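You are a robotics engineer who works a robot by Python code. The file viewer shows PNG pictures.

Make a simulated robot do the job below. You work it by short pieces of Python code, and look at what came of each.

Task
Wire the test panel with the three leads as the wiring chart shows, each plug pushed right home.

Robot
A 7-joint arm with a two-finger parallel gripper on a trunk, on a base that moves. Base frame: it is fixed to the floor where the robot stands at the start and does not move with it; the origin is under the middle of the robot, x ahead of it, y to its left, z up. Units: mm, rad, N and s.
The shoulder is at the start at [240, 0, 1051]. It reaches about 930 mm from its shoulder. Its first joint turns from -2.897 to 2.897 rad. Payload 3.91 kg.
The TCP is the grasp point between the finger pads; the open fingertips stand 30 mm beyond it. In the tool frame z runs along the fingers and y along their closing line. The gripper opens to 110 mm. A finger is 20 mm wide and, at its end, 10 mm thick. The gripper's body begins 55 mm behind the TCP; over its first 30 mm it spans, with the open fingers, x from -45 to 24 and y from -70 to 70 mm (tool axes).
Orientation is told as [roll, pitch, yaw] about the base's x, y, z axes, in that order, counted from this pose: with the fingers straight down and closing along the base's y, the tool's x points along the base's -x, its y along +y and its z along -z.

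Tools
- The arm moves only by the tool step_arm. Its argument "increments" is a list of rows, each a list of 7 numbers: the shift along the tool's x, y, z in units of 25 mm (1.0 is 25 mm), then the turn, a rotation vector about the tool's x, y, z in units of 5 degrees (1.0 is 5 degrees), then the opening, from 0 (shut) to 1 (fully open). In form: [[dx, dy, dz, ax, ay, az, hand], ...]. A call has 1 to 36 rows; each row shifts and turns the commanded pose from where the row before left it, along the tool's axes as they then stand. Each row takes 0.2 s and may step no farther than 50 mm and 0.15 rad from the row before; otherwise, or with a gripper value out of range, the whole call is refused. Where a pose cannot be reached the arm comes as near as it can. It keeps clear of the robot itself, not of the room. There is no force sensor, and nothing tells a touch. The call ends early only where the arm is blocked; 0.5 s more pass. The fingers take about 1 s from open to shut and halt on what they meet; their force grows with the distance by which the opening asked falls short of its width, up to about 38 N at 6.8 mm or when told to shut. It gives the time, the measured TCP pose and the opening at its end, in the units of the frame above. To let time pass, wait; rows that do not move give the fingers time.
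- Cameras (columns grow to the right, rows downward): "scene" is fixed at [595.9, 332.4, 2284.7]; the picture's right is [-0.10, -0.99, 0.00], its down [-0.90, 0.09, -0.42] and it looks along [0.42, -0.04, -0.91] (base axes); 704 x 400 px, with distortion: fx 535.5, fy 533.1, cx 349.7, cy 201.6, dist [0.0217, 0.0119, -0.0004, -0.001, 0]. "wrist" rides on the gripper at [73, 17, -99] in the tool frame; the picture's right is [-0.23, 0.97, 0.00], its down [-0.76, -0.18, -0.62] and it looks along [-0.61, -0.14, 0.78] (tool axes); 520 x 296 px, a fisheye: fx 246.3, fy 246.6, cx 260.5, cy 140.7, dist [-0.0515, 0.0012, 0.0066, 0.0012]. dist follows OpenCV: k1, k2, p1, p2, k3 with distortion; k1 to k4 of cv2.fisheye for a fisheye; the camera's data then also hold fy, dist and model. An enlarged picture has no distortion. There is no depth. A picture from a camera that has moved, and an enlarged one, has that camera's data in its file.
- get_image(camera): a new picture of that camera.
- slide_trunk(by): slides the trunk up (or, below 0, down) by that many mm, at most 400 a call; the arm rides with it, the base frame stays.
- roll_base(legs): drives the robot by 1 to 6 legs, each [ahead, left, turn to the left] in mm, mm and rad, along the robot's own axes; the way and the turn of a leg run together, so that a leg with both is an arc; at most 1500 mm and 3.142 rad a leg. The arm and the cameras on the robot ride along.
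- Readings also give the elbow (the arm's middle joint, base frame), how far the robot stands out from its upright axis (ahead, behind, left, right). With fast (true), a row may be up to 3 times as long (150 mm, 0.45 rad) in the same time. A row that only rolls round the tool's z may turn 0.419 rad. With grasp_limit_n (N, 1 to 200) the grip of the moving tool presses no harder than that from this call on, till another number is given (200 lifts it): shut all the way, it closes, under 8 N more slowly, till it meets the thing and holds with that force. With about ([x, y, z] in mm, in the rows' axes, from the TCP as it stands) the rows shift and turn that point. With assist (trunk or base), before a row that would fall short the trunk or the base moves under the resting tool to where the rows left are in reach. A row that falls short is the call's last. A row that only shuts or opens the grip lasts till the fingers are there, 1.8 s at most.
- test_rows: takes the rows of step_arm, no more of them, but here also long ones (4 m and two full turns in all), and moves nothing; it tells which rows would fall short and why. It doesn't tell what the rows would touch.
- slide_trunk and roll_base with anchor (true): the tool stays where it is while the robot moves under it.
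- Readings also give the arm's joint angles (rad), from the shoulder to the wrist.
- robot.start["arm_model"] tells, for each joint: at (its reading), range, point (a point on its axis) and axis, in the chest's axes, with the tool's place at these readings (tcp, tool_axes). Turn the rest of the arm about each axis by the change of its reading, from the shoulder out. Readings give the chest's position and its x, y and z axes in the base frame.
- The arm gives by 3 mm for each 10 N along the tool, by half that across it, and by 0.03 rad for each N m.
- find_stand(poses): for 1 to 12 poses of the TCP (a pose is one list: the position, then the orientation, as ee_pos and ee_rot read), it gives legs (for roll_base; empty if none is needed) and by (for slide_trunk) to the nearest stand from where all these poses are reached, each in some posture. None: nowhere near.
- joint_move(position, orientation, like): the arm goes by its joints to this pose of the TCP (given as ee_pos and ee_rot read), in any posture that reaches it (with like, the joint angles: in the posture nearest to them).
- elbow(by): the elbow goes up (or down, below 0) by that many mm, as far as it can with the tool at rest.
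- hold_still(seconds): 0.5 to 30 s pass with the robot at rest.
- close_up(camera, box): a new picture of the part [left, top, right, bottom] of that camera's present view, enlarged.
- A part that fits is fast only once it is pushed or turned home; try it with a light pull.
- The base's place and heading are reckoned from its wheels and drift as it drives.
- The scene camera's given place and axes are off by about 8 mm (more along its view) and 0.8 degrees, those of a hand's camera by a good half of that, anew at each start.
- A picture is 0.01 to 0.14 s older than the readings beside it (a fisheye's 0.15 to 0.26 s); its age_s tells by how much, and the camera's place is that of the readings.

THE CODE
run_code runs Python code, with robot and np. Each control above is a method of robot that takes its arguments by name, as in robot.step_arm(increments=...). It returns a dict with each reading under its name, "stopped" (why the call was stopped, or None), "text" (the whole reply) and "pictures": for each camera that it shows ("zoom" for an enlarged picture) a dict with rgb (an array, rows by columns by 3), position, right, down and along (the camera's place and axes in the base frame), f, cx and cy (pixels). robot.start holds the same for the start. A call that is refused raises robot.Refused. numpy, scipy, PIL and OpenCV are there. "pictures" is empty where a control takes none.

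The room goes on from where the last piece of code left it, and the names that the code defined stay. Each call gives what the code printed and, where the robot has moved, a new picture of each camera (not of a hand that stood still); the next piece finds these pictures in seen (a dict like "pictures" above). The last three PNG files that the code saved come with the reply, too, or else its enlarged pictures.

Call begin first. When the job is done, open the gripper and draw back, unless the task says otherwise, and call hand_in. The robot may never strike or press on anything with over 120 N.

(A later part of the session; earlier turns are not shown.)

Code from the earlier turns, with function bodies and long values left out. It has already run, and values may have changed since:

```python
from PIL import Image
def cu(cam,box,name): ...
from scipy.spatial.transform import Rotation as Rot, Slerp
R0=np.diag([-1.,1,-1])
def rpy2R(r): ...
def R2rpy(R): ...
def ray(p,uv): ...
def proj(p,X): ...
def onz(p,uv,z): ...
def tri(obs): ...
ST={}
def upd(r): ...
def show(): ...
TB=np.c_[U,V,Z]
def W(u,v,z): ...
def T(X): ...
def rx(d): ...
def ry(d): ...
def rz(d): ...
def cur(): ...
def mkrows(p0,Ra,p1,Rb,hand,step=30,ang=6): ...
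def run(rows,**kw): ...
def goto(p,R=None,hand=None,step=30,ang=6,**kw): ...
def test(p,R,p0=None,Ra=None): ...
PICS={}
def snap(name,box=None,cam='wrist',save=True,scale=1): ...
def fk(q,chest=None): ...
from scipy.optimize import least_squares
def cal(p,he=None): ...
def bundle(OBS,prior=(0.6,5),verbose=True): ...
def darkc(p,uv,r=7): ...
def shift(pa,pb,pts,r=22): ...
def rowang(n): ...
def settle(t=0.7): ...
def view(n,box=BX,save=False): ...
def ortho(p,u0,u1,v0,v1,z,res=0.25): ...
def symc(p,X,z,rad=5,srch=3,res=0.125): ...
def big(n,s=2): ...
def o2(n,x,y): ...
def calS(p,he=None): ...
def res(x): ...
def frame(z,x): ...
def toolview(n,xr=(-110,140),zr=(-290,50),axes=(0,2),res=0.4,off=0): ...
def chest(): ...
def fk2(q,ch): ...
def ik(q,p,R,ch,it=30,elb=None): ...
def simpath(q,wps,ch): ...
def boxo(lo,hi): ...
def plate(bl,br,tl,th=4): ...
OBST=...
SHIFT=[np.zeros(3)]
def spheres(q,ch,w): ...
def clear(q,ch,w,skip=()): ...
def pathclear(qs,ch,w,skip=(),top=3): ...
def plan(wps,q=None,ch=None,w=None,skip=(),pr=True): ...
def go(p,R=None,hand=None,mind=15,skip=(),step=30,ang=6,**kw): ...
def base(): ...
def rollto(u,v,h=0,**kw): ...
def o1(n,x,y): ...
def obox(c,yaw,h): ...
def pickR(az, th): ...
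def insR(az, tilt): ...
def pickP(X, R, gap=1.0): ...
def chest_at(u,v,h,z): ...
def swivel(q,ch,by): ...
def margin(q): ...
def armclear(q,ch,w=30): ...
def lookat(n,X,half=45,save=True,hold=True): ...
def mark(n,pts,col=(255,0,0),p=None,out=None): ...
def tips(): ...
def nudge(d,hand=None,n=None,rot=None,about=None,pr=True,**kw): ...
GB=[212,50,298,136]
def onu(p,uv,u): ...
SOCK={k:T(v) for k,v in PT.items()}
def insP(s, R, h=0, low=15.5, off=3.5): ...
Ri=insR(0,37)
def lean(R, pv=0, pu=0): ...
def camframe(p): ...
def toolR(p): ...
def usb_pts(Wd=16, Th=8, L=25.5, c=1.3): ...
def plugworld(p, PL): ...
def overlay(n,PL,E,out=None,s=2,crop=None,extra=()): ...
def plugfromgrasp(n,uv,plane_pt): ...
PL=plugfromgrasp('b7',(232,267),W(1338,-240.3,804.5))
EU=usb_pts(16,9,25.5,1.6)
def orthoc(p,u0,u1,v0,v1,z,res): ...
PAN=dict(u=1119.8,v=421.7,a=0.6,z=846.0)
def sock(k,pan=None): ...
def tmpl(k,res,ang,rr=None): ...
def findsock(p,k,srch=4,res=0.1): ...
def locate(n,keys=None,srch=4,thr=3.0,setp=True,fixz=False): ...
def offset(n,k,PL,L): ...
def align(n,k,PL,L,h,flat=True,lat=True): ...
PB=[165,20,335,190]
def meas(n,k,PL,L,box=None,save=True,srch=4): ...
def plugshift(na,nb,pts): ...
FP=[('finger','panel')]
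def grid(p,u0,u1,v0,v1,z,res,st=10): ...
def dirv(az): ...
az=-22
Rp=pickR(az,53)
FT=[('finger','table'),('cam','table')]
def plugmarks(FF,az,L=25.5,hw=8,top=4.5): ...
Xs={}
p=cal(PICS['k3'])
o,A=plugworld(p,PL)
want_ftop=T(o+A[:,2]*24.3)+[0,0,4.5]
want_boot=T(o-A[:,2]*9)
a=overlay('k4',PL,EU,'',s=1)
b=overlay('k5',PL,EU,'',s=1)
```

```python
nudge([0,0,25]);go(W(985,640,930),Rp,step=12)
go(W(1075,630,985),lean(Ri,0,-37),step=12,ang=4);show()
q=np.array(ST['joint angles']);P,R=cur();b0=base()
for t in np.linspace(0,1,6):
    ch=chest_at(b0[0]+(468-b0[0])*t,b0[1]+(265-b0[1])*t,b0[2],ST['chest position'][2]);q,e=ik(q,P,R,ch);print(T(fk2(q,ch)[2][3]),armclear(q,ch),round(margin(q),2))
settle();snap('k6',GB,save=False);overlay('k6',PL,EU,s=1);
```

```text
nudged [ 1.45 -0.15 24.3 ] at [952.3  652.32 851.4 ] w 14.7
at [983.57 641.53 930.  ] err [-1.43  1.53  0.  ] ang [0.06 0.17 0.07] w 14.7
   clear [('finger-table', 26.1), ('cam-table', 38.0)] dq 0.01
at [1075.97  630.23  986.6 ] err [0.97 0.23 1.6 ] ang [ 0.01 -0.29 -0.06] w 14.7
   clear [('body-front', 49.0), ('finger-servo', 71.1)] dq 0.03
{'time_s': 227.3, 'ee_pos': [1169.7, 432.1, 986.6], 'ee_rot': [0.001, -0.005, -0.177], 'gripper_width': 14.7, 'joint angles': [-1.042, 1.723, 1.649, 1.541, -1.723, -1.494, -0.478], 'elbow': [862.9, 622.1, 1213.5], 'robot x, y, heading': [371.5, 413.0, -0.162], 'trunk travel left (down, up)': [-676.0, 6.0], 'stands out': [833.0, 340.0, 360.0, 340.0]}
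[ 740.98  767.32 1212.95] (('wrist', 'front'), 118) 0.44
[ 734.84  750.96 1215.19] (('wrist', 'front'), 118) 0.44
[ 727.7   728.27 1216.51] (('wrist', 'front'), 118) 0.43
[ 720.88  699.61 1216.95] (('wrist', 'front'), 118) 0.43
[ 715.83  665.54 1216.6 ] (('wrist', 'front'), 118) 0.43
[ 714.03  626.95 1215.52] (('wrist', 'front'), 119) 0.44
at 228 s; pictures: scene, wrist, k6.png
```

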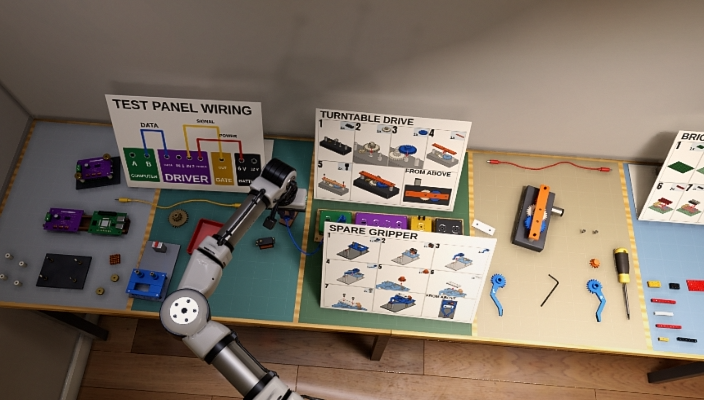

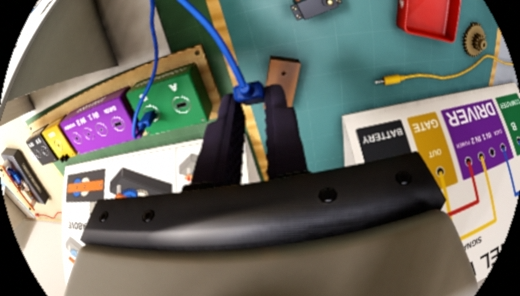

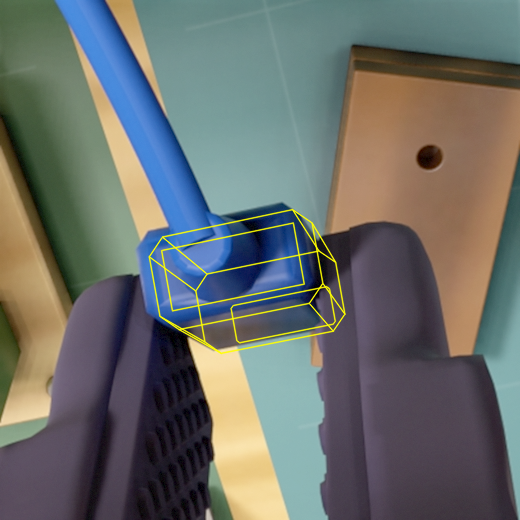

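```python
rollto(468,262,anchor=True);show();print(T(cur()[0]))
SHIFT[0]=np.zeros(3)
wps=[(W(1130,570,975),lean(Ri,0,-15)),(W(1140,420,965),lean(Ri,0,-5)),(insP(SOCK['DATA'],Ri,0),Ri)]
for by in (0,40,80):
    q=swivel(ST['joint angles'],chest(),by)[-1] if by else None
    plan(wps,q=q,skip=FP)
```

```text
base [468.38 265.31   0.02]
{'time_s': 234.2, 'ee_pos': [1171.8, 443.8, 985.8], 'ee_rot': [0.002, -0.005, -0.167], 'gripper_width': 14.6, 'joint angles': [-1.637, 1.731, 1.635, 1.724, -1.717, -1.478, -0.065], 'elbow': [812.5, 493.2, 1213.7], 'robot x, y, heading': [507.6, 179.2, -0.154], 'trunk travel left (down, up)': [-677.0, 5.0], 'stands out': [658.0, 340.0, 436.0, 340.0]}
[1075.99  642.12  985.8 ]
plan err 0.0 q [-0.92  1.59  1.9   1.42 -1.93 -1.82 -0.47] limit margin 0.16 j 6 elbow [ 950.52  540.61 1156.99] [('wrist-back', 9.8), ('fore-front', 16.7), ('fore-back', 24.7), ('neck-back', 26.3)]
plan err 0.0 q [-0.88  1.67  2.01  1.42 -2.03 -1.74 -0.43] limit margin 0.25 j 6 elbow [ 958.43  532.56 1184.43] [('wrist-back', 10.7), ('fore-back', 24.7), ('neck-back', 26.3), ('motor-back', 29.4)]
plan err 0.0 q [-0.83  1.76  2.13  1.42 -2.13 -1.65 -0.38] limit margin 0.17 j 2 elbow [ 967.32  520.14 1211.18] [('wrist-back', 11.8), ('fore-back', 24.7), ('neck-back', 26.3), ('motor-back', 29.4)]
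at 234 s; pictures: scene, wrist
```

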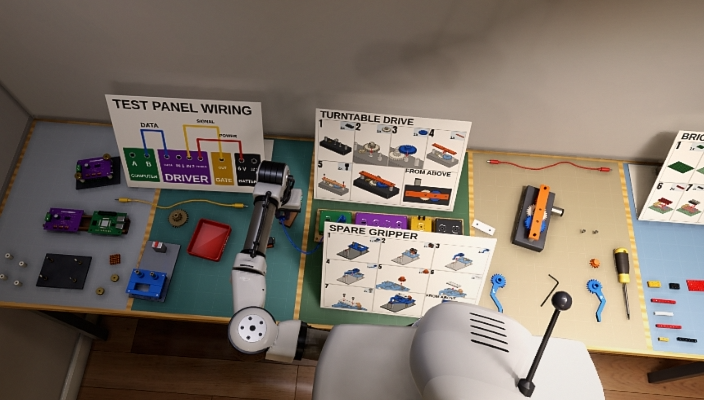

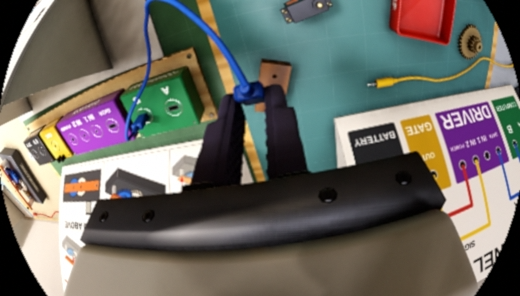

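```python
upd(robot.elbow(by=70))
go(W(1130,570,975),lean(Ri,0,-15),step=12,ang=3)
go(W(1140,425,960),lean(Ri,0,-5),step=10,ang=3);settle();show()
p=cal(snap('i1',PB));snap('k6',GB,save=False);overlay('k6',PL,EU,'a',s=3,crop=(120,180,350,380))
Image.fromarray(grid(p,1080,1170,330,530,846,0.25)).save('b.png')
```

```text
at [1129.72  569.    976.1 ] err [-0.28 -1.    1.1 ] ang [ 0.32  0.   -0.24] w 14.6
   clear [('body-front', 62.8), ('cam-front', 88.4)] dq 0.11
at [1138.88  426.7   962.  ] err [-1.12  1.7   2.  ] ang [-0.45 -0.01  0.04] w 14.6
   clear [('cam-front', 73.1), ('wrist-back', 74.7)] dq 0.01
{'time_s': 241.4, 'ee_pos': [1196.2, 221.1, 962.1], 'ee_rot': [-0.009, 0.557, -0.18], 'gripper_width': 14.6, 'joint angles': [-1.0, 1.808, 1.892, 1.562, -2.075, -1.759, -0.449], 'elbow': [1006.8, 382.8, 1235.6], 'robot x, y, heading': [507.6, 179.1, -0.154], 'trunk travel left (down, up)': [-677.0, 5.0], 'stands out': [841.0, 340.0, 354.0, 340.0]}
at 241 s; pictures: scene, wrist, i1.png, a.png, b.png
```

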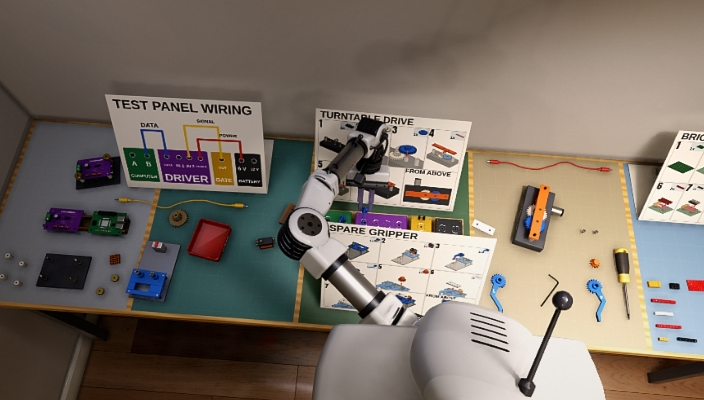

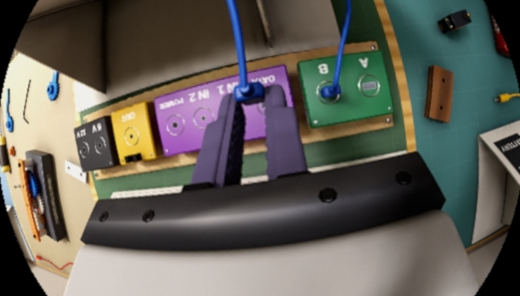

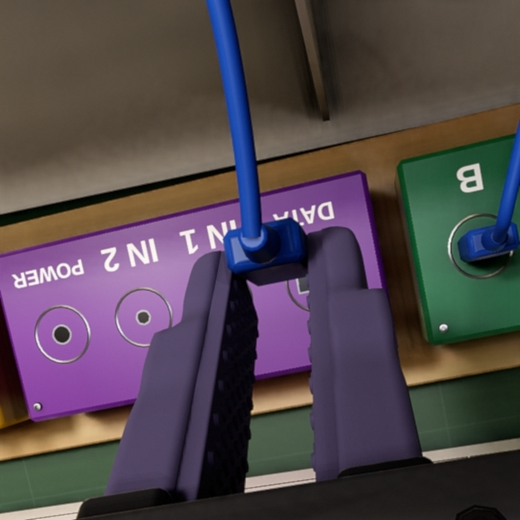

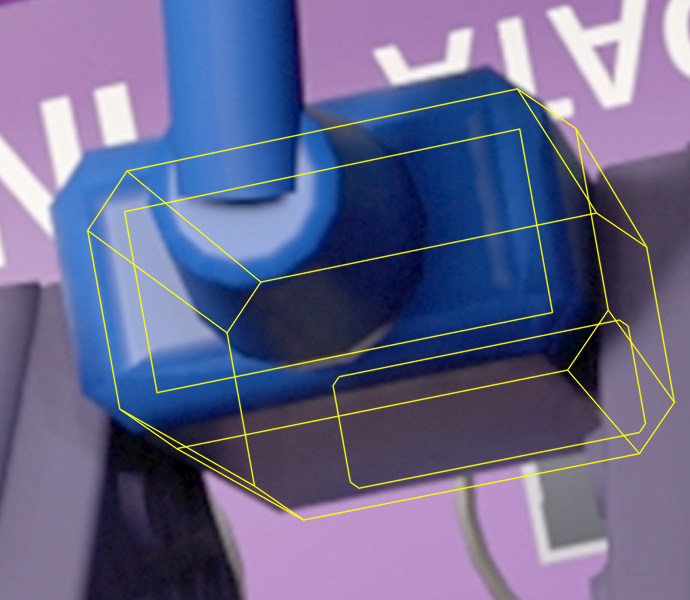

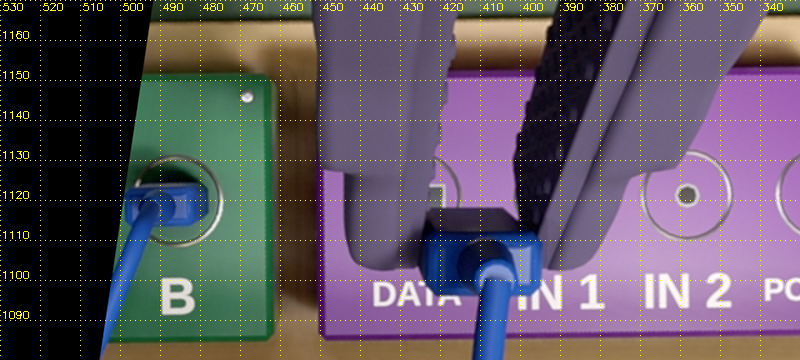

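```python
MV=np.array([(4.5,-6.4,1.6),(2.9,-8,1.6),(-2.9,-8,1.6),(4.5,6.4,1.6),(-4.5,-6.4,23.9),(-4.5,6.4,1.6)])
def fitplug(n,PL0,MV,uvs,rs=0.7,bias=None):
    p=cal(PICS[n]);uvs=np.array(uvs,float)
    def mk(x): return (PL0[0]+PL0[1]@x[:3],PL0[1]@Rot.from_rotvec(np.radians(x[3:])).as_matrix())
    def res(x):
        o,A=plugworld(p,mk(x));r=np.array([proj(p,o+A@m) for m in MV])-uvs
        if bias is not None: r=r-bias
        return np.r_[r.ravel(),x[3:]/rs]
    s=least_squares(res,np.zeros(6));print('fit',s.x,'res',s.fun[:-3].round(1));return mk(s.x),s
def uncrop(pts,s=3,o=(120,180)): return (np.array(pts,float)+.5)/s-.5+o
u1=uncrop([(118,170),(82,228),(108,412),(508,90),(295,521),(558,370)]);u2=uncrop([(85,150),(52,208),(85,398),(490,68),(280,513),(540,352)])
PL1=PL;p=cal(PICS['b10']);o,A=plugworld(p,PL1);bias=np.array([proj(p,o+A@m) for m in MV])-u1;print(bias.round(1).tolist())
PL2,s=fitplug('k6',PL1,MV,u2,bias=bias)
PAN.update(u=1120.8,v=425.7,a=0.5,z=846.0);locate('i1',keys=['IN2','POW'])
offset('i1','DATA',PL2,34.5)
SHIFT[0]=np.array([PAN['u']-1124.3,PAN['v']-414.9,0])
align('i1','DATA',PL2,34.5,15)
PB2=[130,10,340,220]
d=meas('i2','DATA',PL2,34.5,box=PB2);print(pathclear([ST['joint angles']],chest(),15))
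```

```text
[[2.8, 0.4], [1.7, 0.9], [3.7, -0.9], [3.0, -0.4], [2.6, -0.3], [3.0, 0.1]]
fit [ 0.05 -0.14 -3.32 -0.31 -0.19 -0.23] res [ 1.6  0.1  0.4  0.6 -1.5  0.  -0.5 -0.7 -0.3 -0.2  0.3  0.2]
{'IN2': ([1121.29, 358.3], 26.2), 'POW': ([1121.58, 324.4], 27.0)}
panel [1120.68  425.9     0.5   846.36] res [ 0.    0.02 -0.   -0.02]
tip-socket [-1.73  0.56 75.82] lean(deg) du,dv [ 5.44 -0.16] yaw -0.34
nudged [  6.33   0.41 -64.6 ] at [1145.33  427.54  897.5 ] w 14.6
{'IN1': ([1120.59, 388.9], 20.2), 'IN2': ([1120.96, 357.1], 26.9), 'POW': ([1121.25, 323.3], 27.0)}
panel [1120.24  424.59    0.57  846.33] res [-0.02 -0.    0.03 -0.   -0.01  0.  ]
tip-socket [ 2.36  0.97 13.25] lean(deg) du,dv [ 0.1  -0.18] yaw 0.05
[('wrist-back', 16.2), ('finger-panel', 21.1), ('fore-back', 29.7)]
at 245 s; pictures: scene, wrist, i2.png
```

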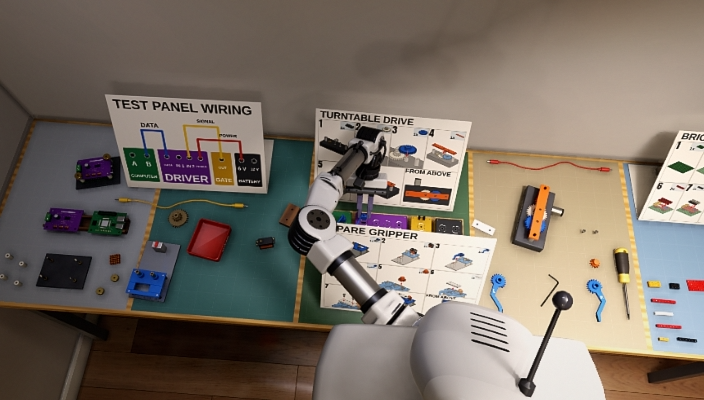

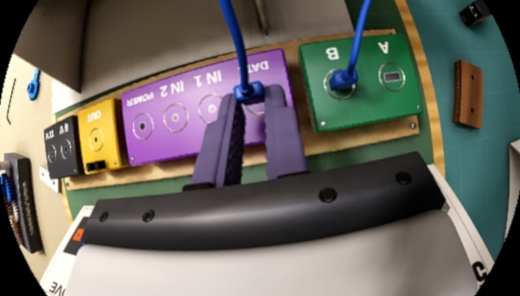

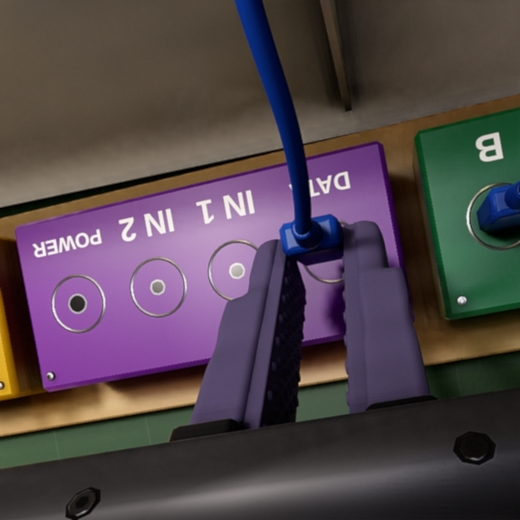

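```python
import io,contextlib
def qmeas(k,PL,L,box,n='i3',keys=None,srch=4):
    settle(.6);snap(n,box,save=False)
    with contextlib.redirect_stdout(io.StringIO()) as f: pan=locate(n,keys=keys,thr=10,srch=srch)
    assert pan is not None
    print('  [%s]'%f.getvalue().count('(['),end=' ');return offset(n,k,PL,L)[0]
def centre(k,PL,L,box,h=3,tol=0.22,keys=None,d=None):
    if d is None: d=qmeas(k,PL,L,box,keys=keys)
    for i in range(7):
        if np.abs(d[:2]).max()<tol and abs(d[2]-h)<1.2: return d
        g=1 if i<2 else .7
        nudge([-d[0]*g,-d[1]*g,h-d[2]],pr=False);d=qmeas(k,PL,L,box,keys=keys)
    return d
def push(k,PL,L,box,depth,maxover=7,st=2.5,keys=None,d=None):
    if d is None: d=qmeas(k,PL,L,box,keys=keys)
    cmd=d[2]
    while d[2]>-depth and d[2]-cmd<maxover:
        lat=-d[:2]*(0.8 if d[2]>0.3 else 0)
        nudge([*lat,-st],pr=False);cmd-=st;print('cmd %.1f'%cmd,end='');d=qmeas(k,PL,L,box,keys=keys)
        if np.abs(d[:2]).max()>1.6: print('off');break
    return d,cmd
d=centre('DATA',PL2,34.5,PB2,d=d)
if np.abs(d[:2]).max()<0.4: d,cmd=push('DATA',PL2,34.5,PB2,6.0,maxover=5,d=d)
snap('g1',GB,save=False);Image.fromarray(np.hstack([PICS['i3']['rgb'],overlay('g1',PL2,EU,'',s=1)])).save('a.png')
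```

```text
[3] tip-socket [ 0.37 -0.35  3.13] lean(deg) du,dv [ 0.15 -0.14] yaw 0.04
  [3] tip-socket [ 0.32 -0.41  3.07] lean(deg) du,dv [ 0.15 -0.14] yaw 0.04
  [3] tip-socket [-0.78  0.45  2.84] lean(deg) du,dv [ 0.14 -0.17] yaw 0.05
  [3] tip-socket [0.26 0.67 4.09] lean(deg) du,dv [ 0.11 -0.17] yaw 0.02
  [3] tip-socket [ 0.33 -0.34  2.03] lean(deg) du,dv [ 0.12 -0.11] yaw 0.05
  [3] tip-socket [-0.75  0.41  2.78] lean(deg) du,dv [ 0.07 -0.15] yaw 0.03
  [3] tip-socket [-0.66 -0.5   3.89] lean(deg) du,dv [ 0.06 -0.12] yaw 0.08
at 253 s; pictures: scene, wrist, a.png
```

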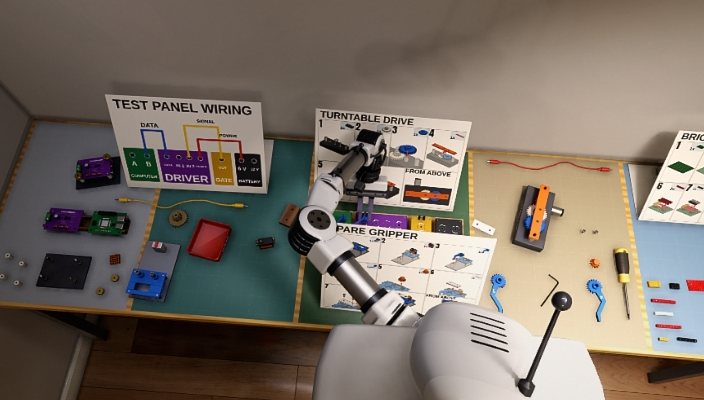

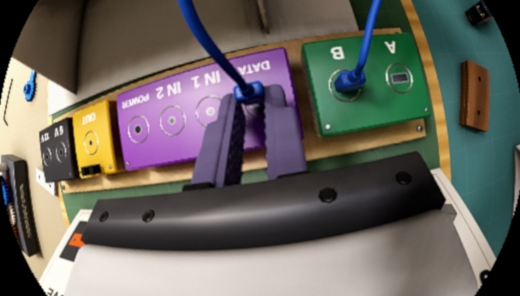

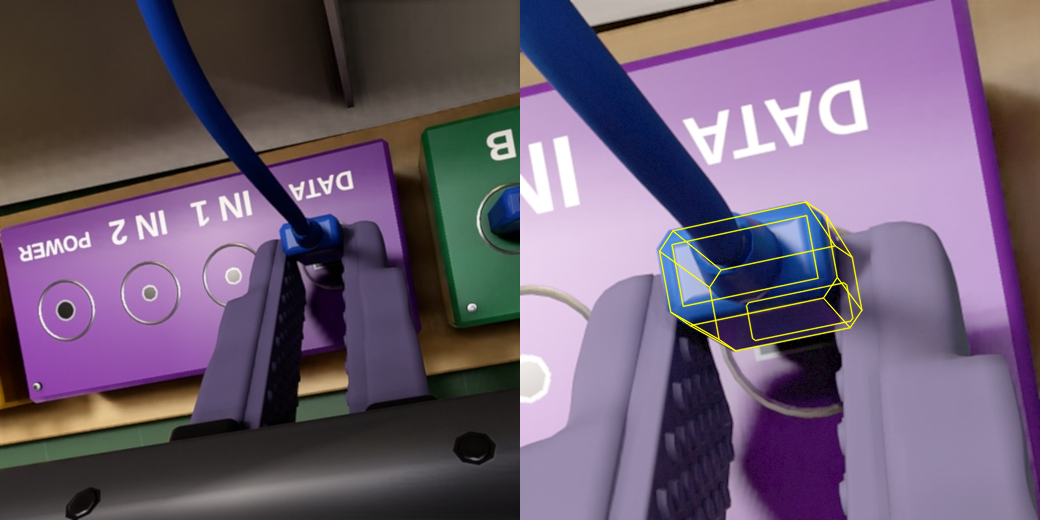

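```python
nudge([0.45,0.3,-1.5]);d=qmeas('DATA',PL2,34.5,PB2)
d,cmd=push('DATA',PL2,34.5,PB2,5.8,maxover=4.5,d=d)
snap('g1',GB,save=False);Image.fromarray(np.hstack([PICS['i3']['rgb'],overlay('g1',PL2,EU,'',s=1)])).save('a.png');print([T(x)[2].round(1) for x in tips()],PAN)
```

```text
nudged [0.6  0.61 0.6 ] at [1143.44  425.07  887.3 ] w 14.6
  [3] tip-socket [ 0.38 -0.43  2.75] lean(deg) du,dv [ 0.07 -0.14] yaw 0.03
cmd 0.2  [3] tip-socket [0.05 0.64 0.73] lean(deg) du,dv [ 0.07 -0.09] yaw 0.08
cmd -2.3  [3] tip-socket [ 0.13 -0.08 -0.62] lean(deg) du,dv [-0.03 -0.11] yaw 0.0
cmd -4.8  [3] tip-socket [ 0.16  0.13 -1.75] lean(deg) du,dv [-0.25 -0.06] yaw -0.04
cmd -7.3  [3] tip-socket [ 0.05  0.29 -3.79] lean(deg) du,dv [-0.15 -0.12] yaw -0.03
cmd -9.8  [3] tip-socket [-0.02  0.34 -4.7 ] lean(deg) du,dv [-0.48 -0.16] yaw 0.02
[np.float64(850.1), np.float64(850.0), np.float64(862.3), np.float64(862.2)] {'u': 1118.8699128177286, 'v': 424.0494539930353, 'a': 0.6448066461435725, 'z': 845.7346890381469}
at 260 s; pictures: scene, wrist, a.png
```

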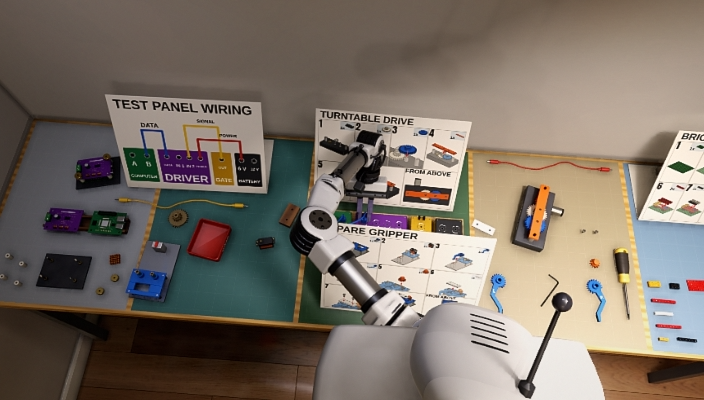

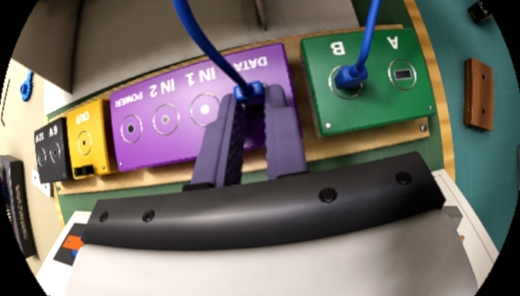

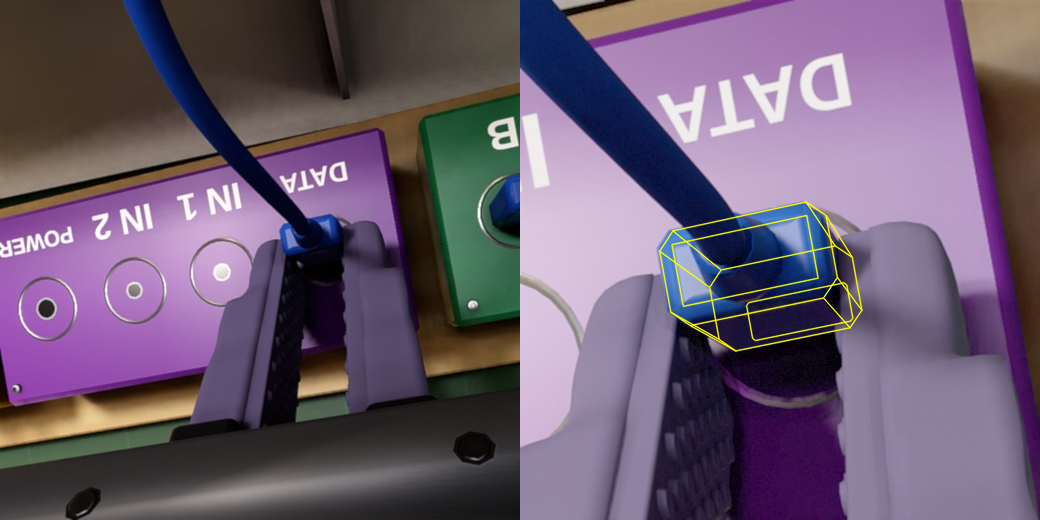

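```python
for i in range(3):
    nudge([0,0,-2.2],pr=False);cmd-=2.2;print('cmd %.1f'%cmd,end='');d=qmeas('DATA',PL2,34.5,PB2)
    if d[2]-cmd>6.5: break
snap('g1',GB,save=False);Image.fromarray(np.hstack([PICS['i3']['rgb'],overlay('g1',PL2,EU,'',s=1)])).save('a.png');print([T(x)[2].round(1) for x in tips()],PAN)
```

```text
cmd -12.0  [3] tip-socket [-0.12  0.42 -7.48] lean(deg) du,dv [-0.25  0.03] yaw 0.07
cmd -14.2  [3] tip-socket [-0.15  0.25 -7.97] lean(deg) du,dv [-0.26  0.08] yaw 0.08
cmd -16.4  [3] tip-socket [-0.05  0.36 -7.77] lean(deg) du,dv [-0.45  0.31] yaw 0.01
[np.float64(845.8), np.float64(845.7), np.float64(858.0), np.float64(857.9)] {'u': 1119.5019221864302, 'v': 423.79745647259114, 'a': 0.7192931869001814, 'z': 845.2382781287253}
at 263 s; pictures: scene, wrist, a.png
```

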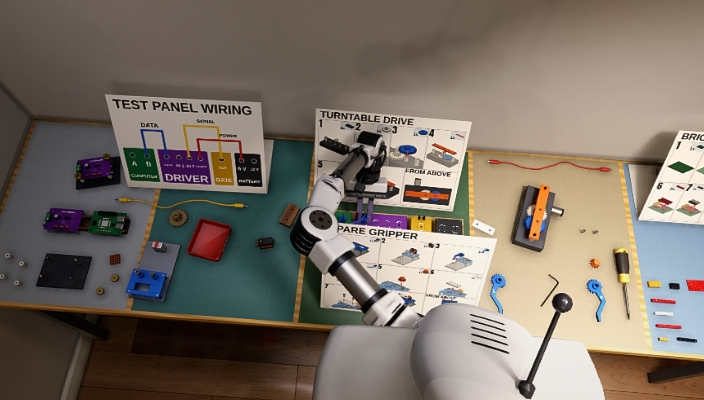

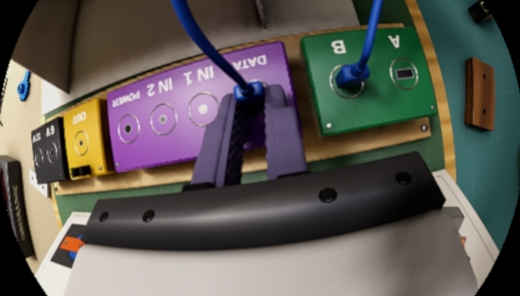

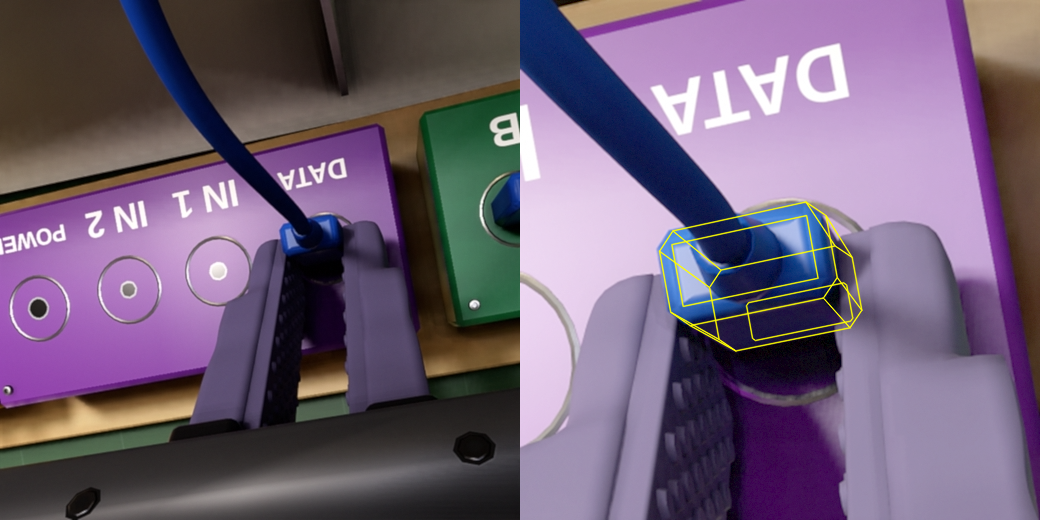

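```python
nudge([0,0,8.0],pr=False);d=qmeas('DATA',PL2,34.5,PB2)
nudge([0,0,0],hand=0.2,pr=False);nudge([0,0,6],pr=False);d=qmeas('DATA',PL2,34.5,PB2)
nudge([-d[0],-d[1],0],pr=False);nudge([0,0,0],hand=0.0);d0=qmeas('DATA',PL2,34.5,PB2);snap('g0',GB,save=False)
for i in range(3):
    nudge([0,0,-2.4],pr=False);d=qmeas('DATA',PL2,34.5,PB2);print('moved',(d-d0)[2].round(2))
snap('g1',GB,save=False);print('slip px',plugshift('g0','g1',[(175,290),(290,265)]))
nudge([0,0,7.2],pr=False);d=qmeas('DATA',PL2,34.5,PB2);print('moved',(d-d0)[2].round(2))
Image.fromarray(np.hstack([PICS['g0']['rgb'],PICS['g1']['rgb']])).save('a.png')
```

```text
[3] tip-socket [ 0.17  0.43 -7.7 ] lean(deg) du,dv [0.2 0.1] yaw -0.05
  [3] tip-socket [-0.08  0.25  1.31] lean(deg) du,dv [-0.36  0.03] yaw -0.1
nudged [-0.13  1.3  -0.5 ] at [1143.11  425.22  882.  ] w 14.6
  [3] tip-socket [-0.06 -0.08 -1.55] lean(deg) du,dv [-0.3   0.28] yaw -0.16
  [3] tip-socket [-0.11  0.05 -1.41] lean(deg) du,dv [-0.37  0.35] yaw -0.17
moved 0.14
  [3] tip-socket [-0.2   0.02 -2.08] lean(deg) du,dv [-0.56  0.34] yaw -0.13
moved -0.53
  [3] tip-socket [-0.16  0.   -2.39] lean(deg) du,dv [-0.84  0.26] yaw -0.19
moved -0.84
slip px [[-0.1, -3.0], [-0.4, -1.4]]
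  [3] tip-socket [-0.17 -0.03 -2.52] lean(deg) du,dv [-0.31  0.19] yaw -0.16
moved -0.97
at 273 s; pictures: scene, wrist, a.png
```

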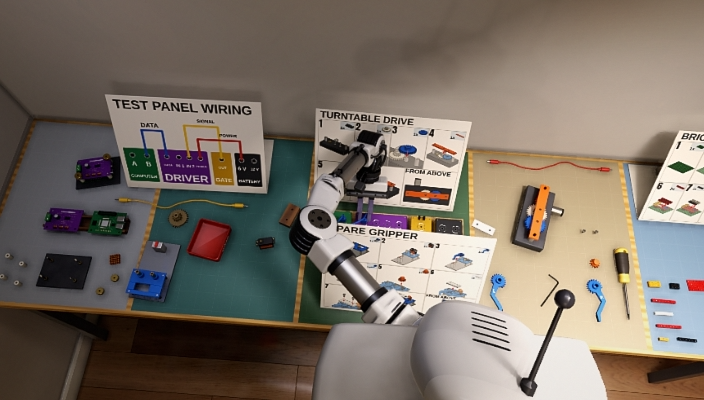

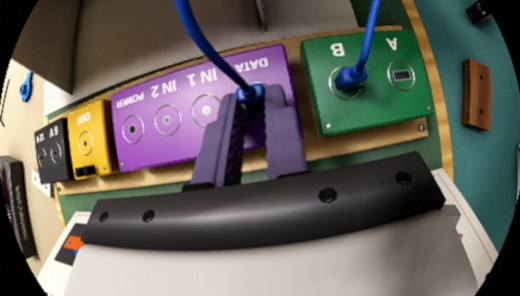

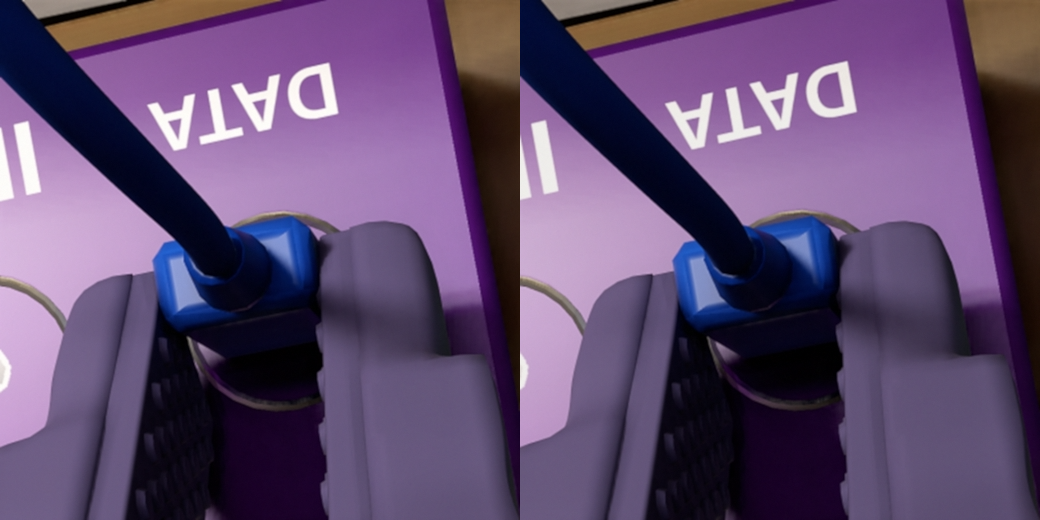

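```python
nudge([0,0,-6],pr=False);d=qmeas('DATA',PL2,34.5,PB2);print('moved',(d-d0)[2].round(2))
nudge([0,0,-3],pr=False);d=qmeas('DATA',PL2,34.5,PB2);print('moved',(d-d0)[2].round(2))
nudge([0,0,8.5],pr=False);d=qmeas('DATA',PL2,34.5,PB2);print('moved',(d-d0)[2].round(2))
nudge([0,0,0],hand=0.27)
P,R=cur();go(P+W(16,0,50),R,mind=8,step=10,skip=FP)
go(W(1160,400,1020),lean(Ri,0,-20),step=20)
Rs=pickR(90,20);Ps=W(1135,310,950)
plan([(W(1150,330,1080),TB@rz(90)@R0),(Ps,Rs)],w=30)
```

```text
[3] tip-socket [-0.28 -0.05 -2.67] lean(deg) du,dv [-0.79  0.18] yaw -0.13
moved -1.12
  [2] tip-socket [-0.13  0.16 -2.53] lean(deg) du,dv [-1.09  0.13] yaw -0.19
moved -0.98
  [3] tip-socket [-0.25  0.04 -2.63] lean(deg) du,dv [-0.2   0.24] yaw -0.13
moved -1.08
nudged [-0.79 -1.87 -1.3 ] at [1142.76  423.73  880.1 ] w 30.0
at [1159.63  424.81  931.2 ] err [0.87 1.07 1.1 ] ang [0. 0. 0.] w 30.0
   clear [('wrist-back', 11.0), ('fore-back', 24.7)] dq 0.02
at [1158.47  400.53 1020.1 ] err [-1.53  0.53  0.1 ] ang [ 0.15 -0.07  0.18] w 30.0
   clear [('wrist-back', 22.2), ('fore-back', 35.7)] dq 0.05
plan err 0.0 q [-0.81  2.12  2.    2.08 -1.73 -1.27 -2.67] limit margin 0.0 j 2 elbow [ 946.75  480.03 1336.69] [('body-front', 44.9), ('motor-front', 70.1), ('finger-panel', 72.5), ('cam-front', 75.6)]
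at 281 s; pictures: scene, wrist, 409_zoom.png, 412_zoom.png, 415_zoom.png
```

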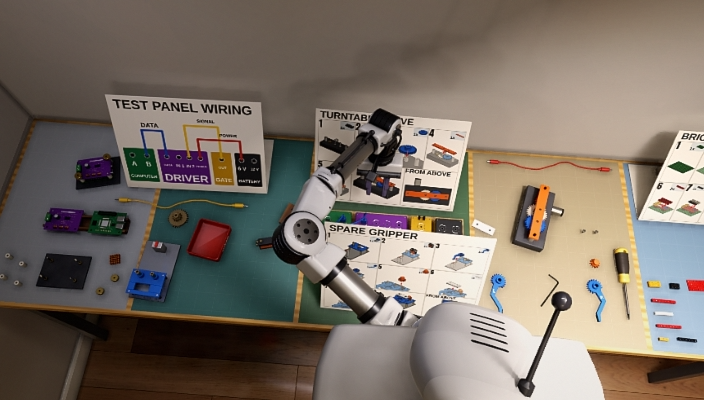

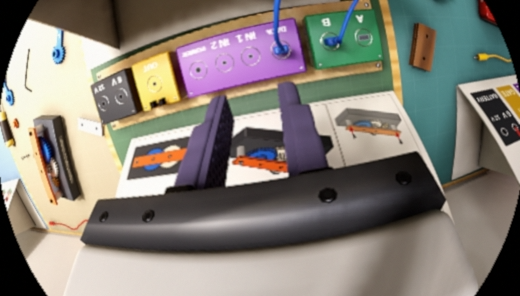

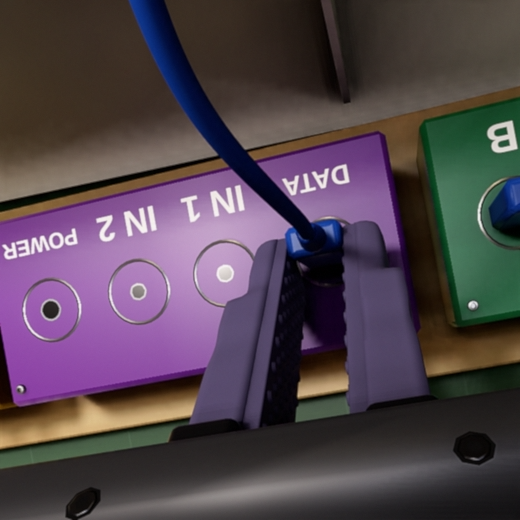

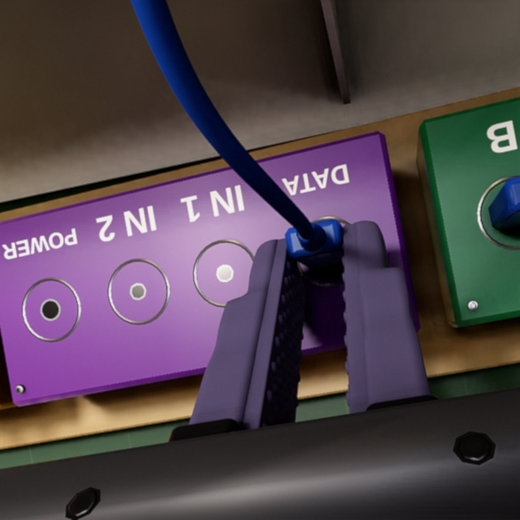

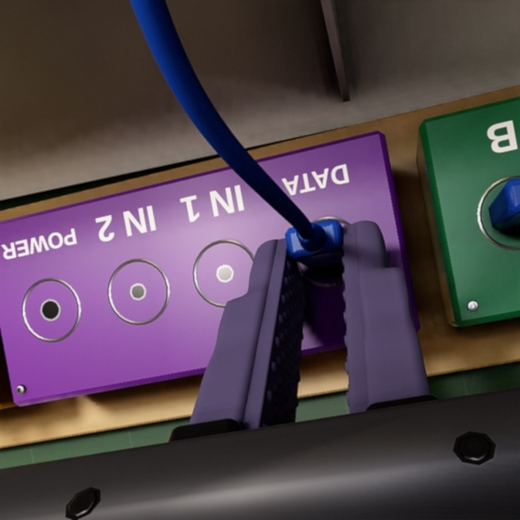

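```python
go(W(1130,420,1140),TB@R0,hand=0.6,step=25)
rollto(430,720)
SHIFT[0]=np.zeros(3)
go(W(1130,720,1040),TB@rz(-90)@R0)
Rs=pickR(-90,48);Ps=W(1145,620,878)
plan([(Ps+[0,0,80],Rs),(Ps,Rs)],w=66)
go(Ps+[0,0,80],Rs);go(Ps,Rs,step=15)
lookat('j1',W(1121,455,862),30);show()
```

```text
at [1131.18  419.75 1137.  ] err [ 1.18 -0.25 -3.  ] ang [-0.23  0.04 -0.11] w 65.6
   clear [('finger-front', 100.0), ('cam-front', 106.8)] dq 0.14
base [430.94 739.68  -0.01]
at [1130.13  719.8  1039.2 ] err [ 0.13 -0.2  -0.8 ] ang [ 0.1   0.22 -0.24] w 65.6
   clear [('finger-chart', 137.7), ('body-chart', 156.7)] dq 0.01
plan err 0.0 q [-1.07  1.06  1.57  1.83 -1.73 -1.14  0.94] limit margin 0.38 j 6 elbow [858.7  991.64 987.55] [('finger-wood', 37.2), ('finger-panel', 49.4), ('finger-back', 50.3), ('finger-table', 50.8)]
at [1148.14  621.94  958.  ] err [3.14 1.94 0.  ] ang [-0.   -0.27  0.23] w 65.6
   clear [('finger-back', 86.6), ('body-chart', 97.8)] dq 0.01
at [1142.09  618.83  878.4 ] err [-2.91 -1.17  0.4 ] ang [ 0.09  0.26 -0.25] w 65.6
   clear [('finger-wood', 37.2), ('finger-panel', 49.4)] dq 0.01
{'time_s': 295.6, 'ee_pos': [1232.7, 409.2, 878.6], 'ee_rot': [-0.004, -0.838, -1.747], 'gripper_width': 65.6, 'joint angles': [-1.073, 1.07, 1.576, 1.838, -1.731, -1.141, 0.93], 'elbow': [1017.8, 828.5, 990.2], 'robot x, y, heading': [553.8, 652.9, -0.189], 'trunk travel left (down, up)': [-678.0, 4.0], 'stands out': [766.0, 340.0, 340.0, 340.0]}
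at 296 s; pictures: scene, wrist, j1.png
```

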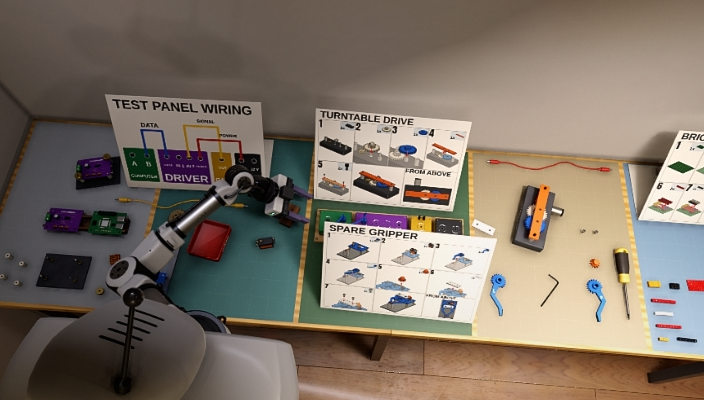

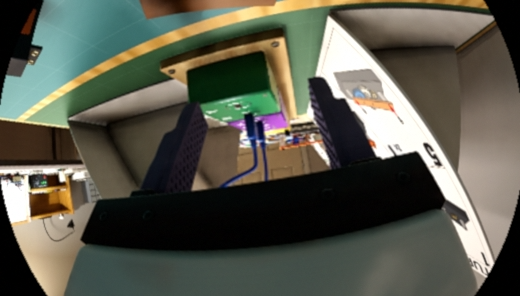

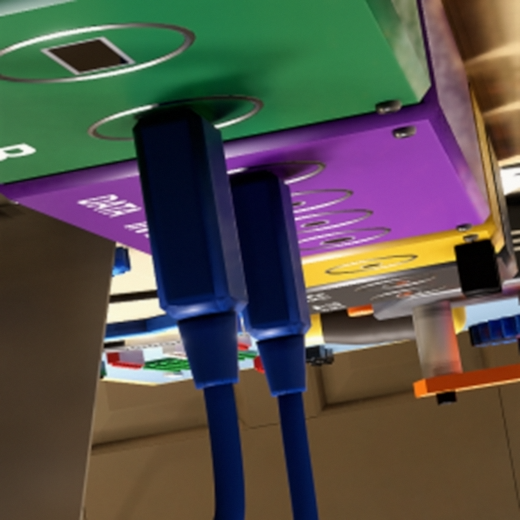

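```python
go(Ps+[0,0,90],Rs)
Xy=W(1163,790,805)
go(W(1120,860,1000),TB@rz(-90)@R0,hand=0.9);lookat('y1',Xy,43)
snap('y1b',[120,0,400,280])
go(W(1100,800,930),TB@rz(0)@R0);lookat('y2',Xy,43);show()
```

```text
at [1141.14  623.03  966.5 ] err [-3.86  3.03 -1.5 ] ang [-0.01  0.04  0.12] w 65.6
   clear [('finger-wood', 38.3), ('finger-panel', 49.4)] dq 0.02
at [1125.35  854.03 1002.4 ] err [ 5.35 -5.97  2.4 ] ang [-0.05 -0.28  0.1 ] w 98.8
   clear [('finger-back', 81.5), ('finger-chart', 92.1)] dq 0.02
at [1099.22  801.04  928.7 ] err [-0.78  1.04 -1.3 ] ang [-0.14 -0.15  0.23] w 98.8
   clear [('finger-servo', 71.0), ('finger-tray', 74.0)] dq 0.02
{'time_s': 304.3, 'ee_pos': [1222.5, 596.4, 928.8], 'ee_rot': [-0.002, -0.003, -0.172], 'gripper_width': 98.8, 'joint angles': [-1.201, 1.592, 1.637, 2.063, -1.557, -1.499, -0.88], 'elbow': [1014.2, 892.3, 1157.4], 'robot x, y, heading': [553.8, 652.9, -0.189], 'trunk travel left (down, up)': [-668.0, 14.0], 'stands out': [715.0, 340.0, 391.0, 340.0]}
at 304 s; pictures: scene, wrist, y1.png, y1b.png, y2.png
```

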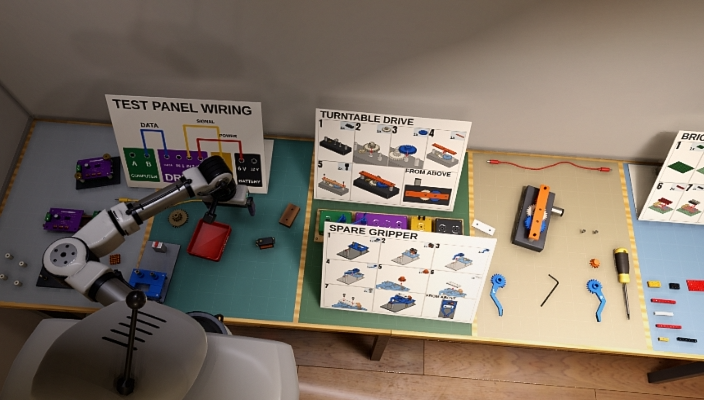

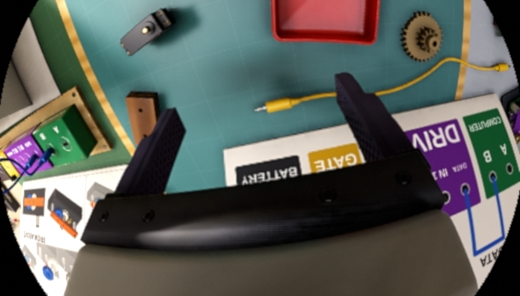

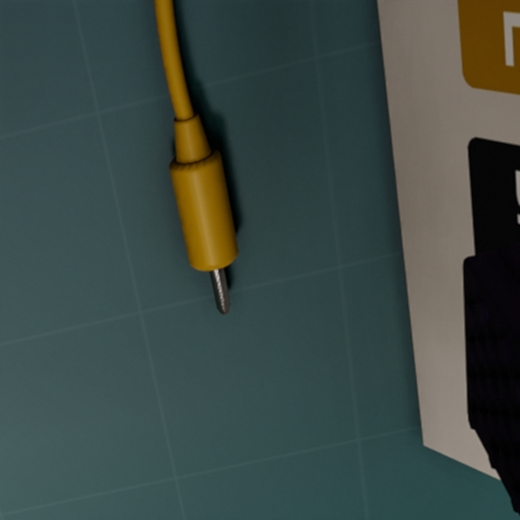

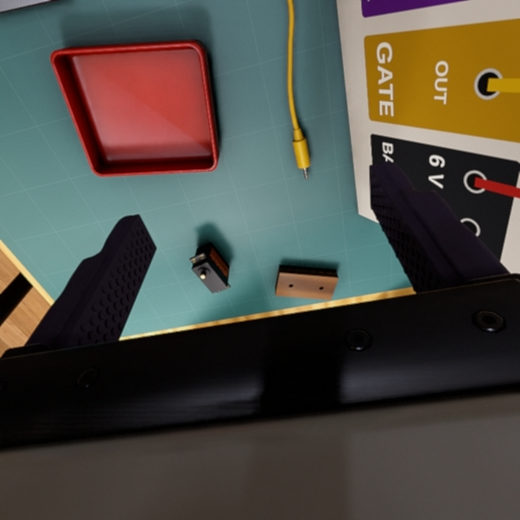

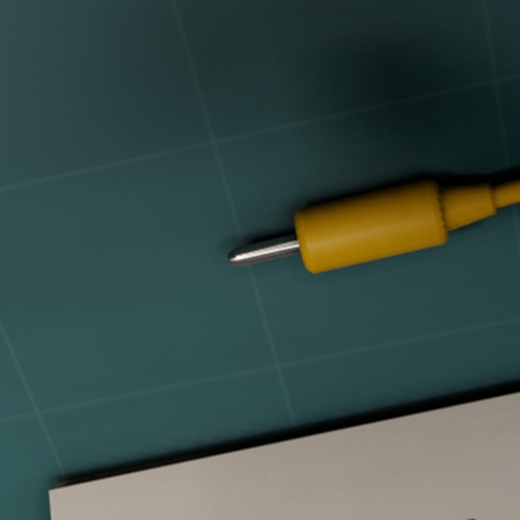

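```python
Xs={}
for n,o in dict(tip=[o1('y1',224,312),o1('y2',229,259)],boot=[o1('y1',186,120),o1('y2',494,197)],g1=[o1('y1',141,314),o1('y2',214,144)],g2=[o1('y1',340,266),o1('y2',277,366)],ch=[o1('y1',423,446),o1('y2',50,490)],
   tray=[o1('y1b',215,169),(cal(PICS['y2w']),(275,38))],tray2=[o1('y1b',203,45),(cal(PICS['y2w']),(376,42))]).items():
    X,e=tri(o);Xs[n]=T(X);print(n,T(X),np.round(e,1))
print('chart edge',T(onz(cal(PICS['y1b']),(337,0),804)),T(onz(cal(PICS['y2w']),(497,95),804)),'gear',T(onz(cal(PICS['y2w']),(420,37),806)),T(onz(cal(PICS['y2w']),(421,62),806)))
Image.fromarray(np.vstack([grid(cal(PICS[n]),1150,1185,755,825,806,0.1) for n in('y1','y2')])).save('a.png')
```

```text
tip [1156.88  785.02  807.62] [0.5 0.5]
boot [1154.74  832.67  807.72] [0.2 0.2]
g1 [1136.8   786.87  802.61] [0.4 0.4]
g2 [1186.53  787.52  801.06] [0.5 0.5]
ch [1202.57  736.48  807.81] [0. 0.]
tray [1080.23  820.45  825.09] [0.6 0.6]
tray2 [1097.7   910.15  823.44] [1.5 1.5]
chart edge [1196.02  912.55  804.  ] [1191.28 1159.71  804.  ] gear [1099.26  975.35  806.  ] [1129.02  978.33  806.  ]
at 304 s; pictures: a.png
```

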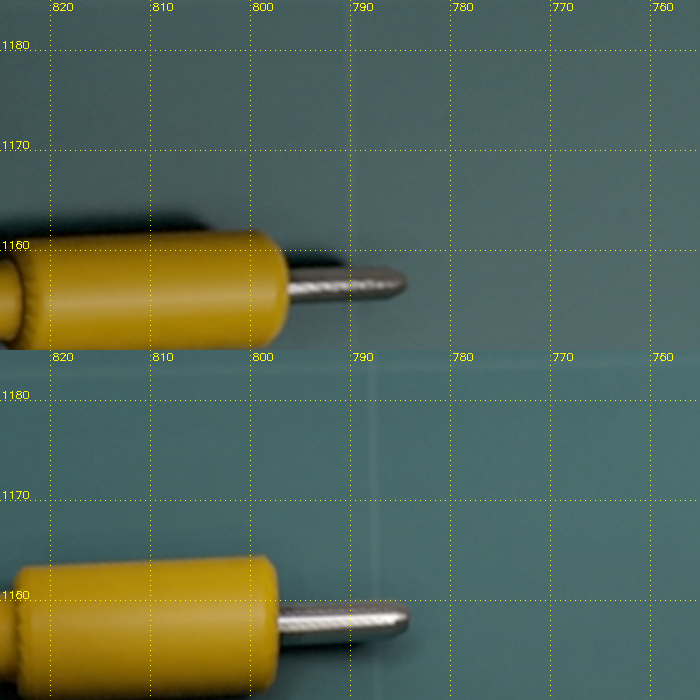

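```python
OBST['chart']=plate((1191.,1145,805),(1202.5,736,805),(1343,1149,1064))
OBST['tray']=obox((1033,875,812),-11,(58,48,13));OBST['gear']=obox((1099,975,806),0,(30,30,5));OBST['hub']=obox((1099,975,814),0,(14,14,13))
TZ=801.7
az=-84;FF=np.array([1156.3,797.8,807.7]);Rp=pickR(az,53);Pp=pickP(W(*(FF-16*dirv(-87.4)+[-8,0,0])),Rp,0.5);print(T(Pp))
plan([(W(1120,830,960),TB@rz(-84)@R0),(Pp+W(-5,0,90),Rp),(Pp,Rp)],w=40,skip=FT)
go(W(1120,830,960),TB@rz(-84)@R0,hand=0.36);go(Pp+W(-5,0,90),Rp);go(Pp+[0,0,16],Rp,step=12,mind=7,skip=FT);show()
lookat('y3',W(*FF)+W(-4,10,8),43)
mark('y3',[W(*Xs['tip']),W(*Xs['boot']),W(*(FF-26*dirv(-87.4)))])
```

```text
[1145.7   831.63  828.24]
plan err 0.0 q [-1.39  1.02  1.55  1.56 -1.92 -1.35  1.39] limit margin 0.46 j 6 elbow [ 768.79 1028.42  965.68] [('cam-gear', 6.9), ('body-chart', 9.1), ('cam-hub', 11.5), ('body-tray', 18.0)]
at [1118.4   830.86  960.1 ] err [-1.6   0.86  0.1 ] ang [-0.27  0.25 -0.17] w 40.3
   clear [('finger-servo', 70.1), ('finger-tray', 74.4)] dq 0.02
at [1142.22  831.13  918.6 ] err [ 1.52 -0.49  0.36] ang [-0.07 -0.24 -0.02] w 40.3
   clear [('body-chart', 59.0), ('finger-chart', 67.2)] dq 0.01
at [1144.87  831.1   844.1 ] err [-0.83 -0.53 -0.14] ang [ 0.08  0.31 -0.12] w 40.3
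   clear [('body-chart', 17.2), ('cam-hub', 17.8)] dq 0.02
{'time_s': 312.0, 'ee_pos': [1272.7, 617.8, 844.1], 'ee_rot': [-0.009, -0.924, -1.637], 'gripper_width': 40.3, 'joint angles': [-1.382, 1.021, 1.534, 1.566, -1.922, -1.368, 1.372], 'elbow': [937.4, 878.2, 973.7], 'robot x, y, heading': [553.8, 652.9, -0.189], 'trunk travel left (down, up)': [-676.0, 6.0], 'stands out': [763.0, 340.0, 366.0, 340.0]}
at 313 s; pictures: scene, wrist, y3.png
```

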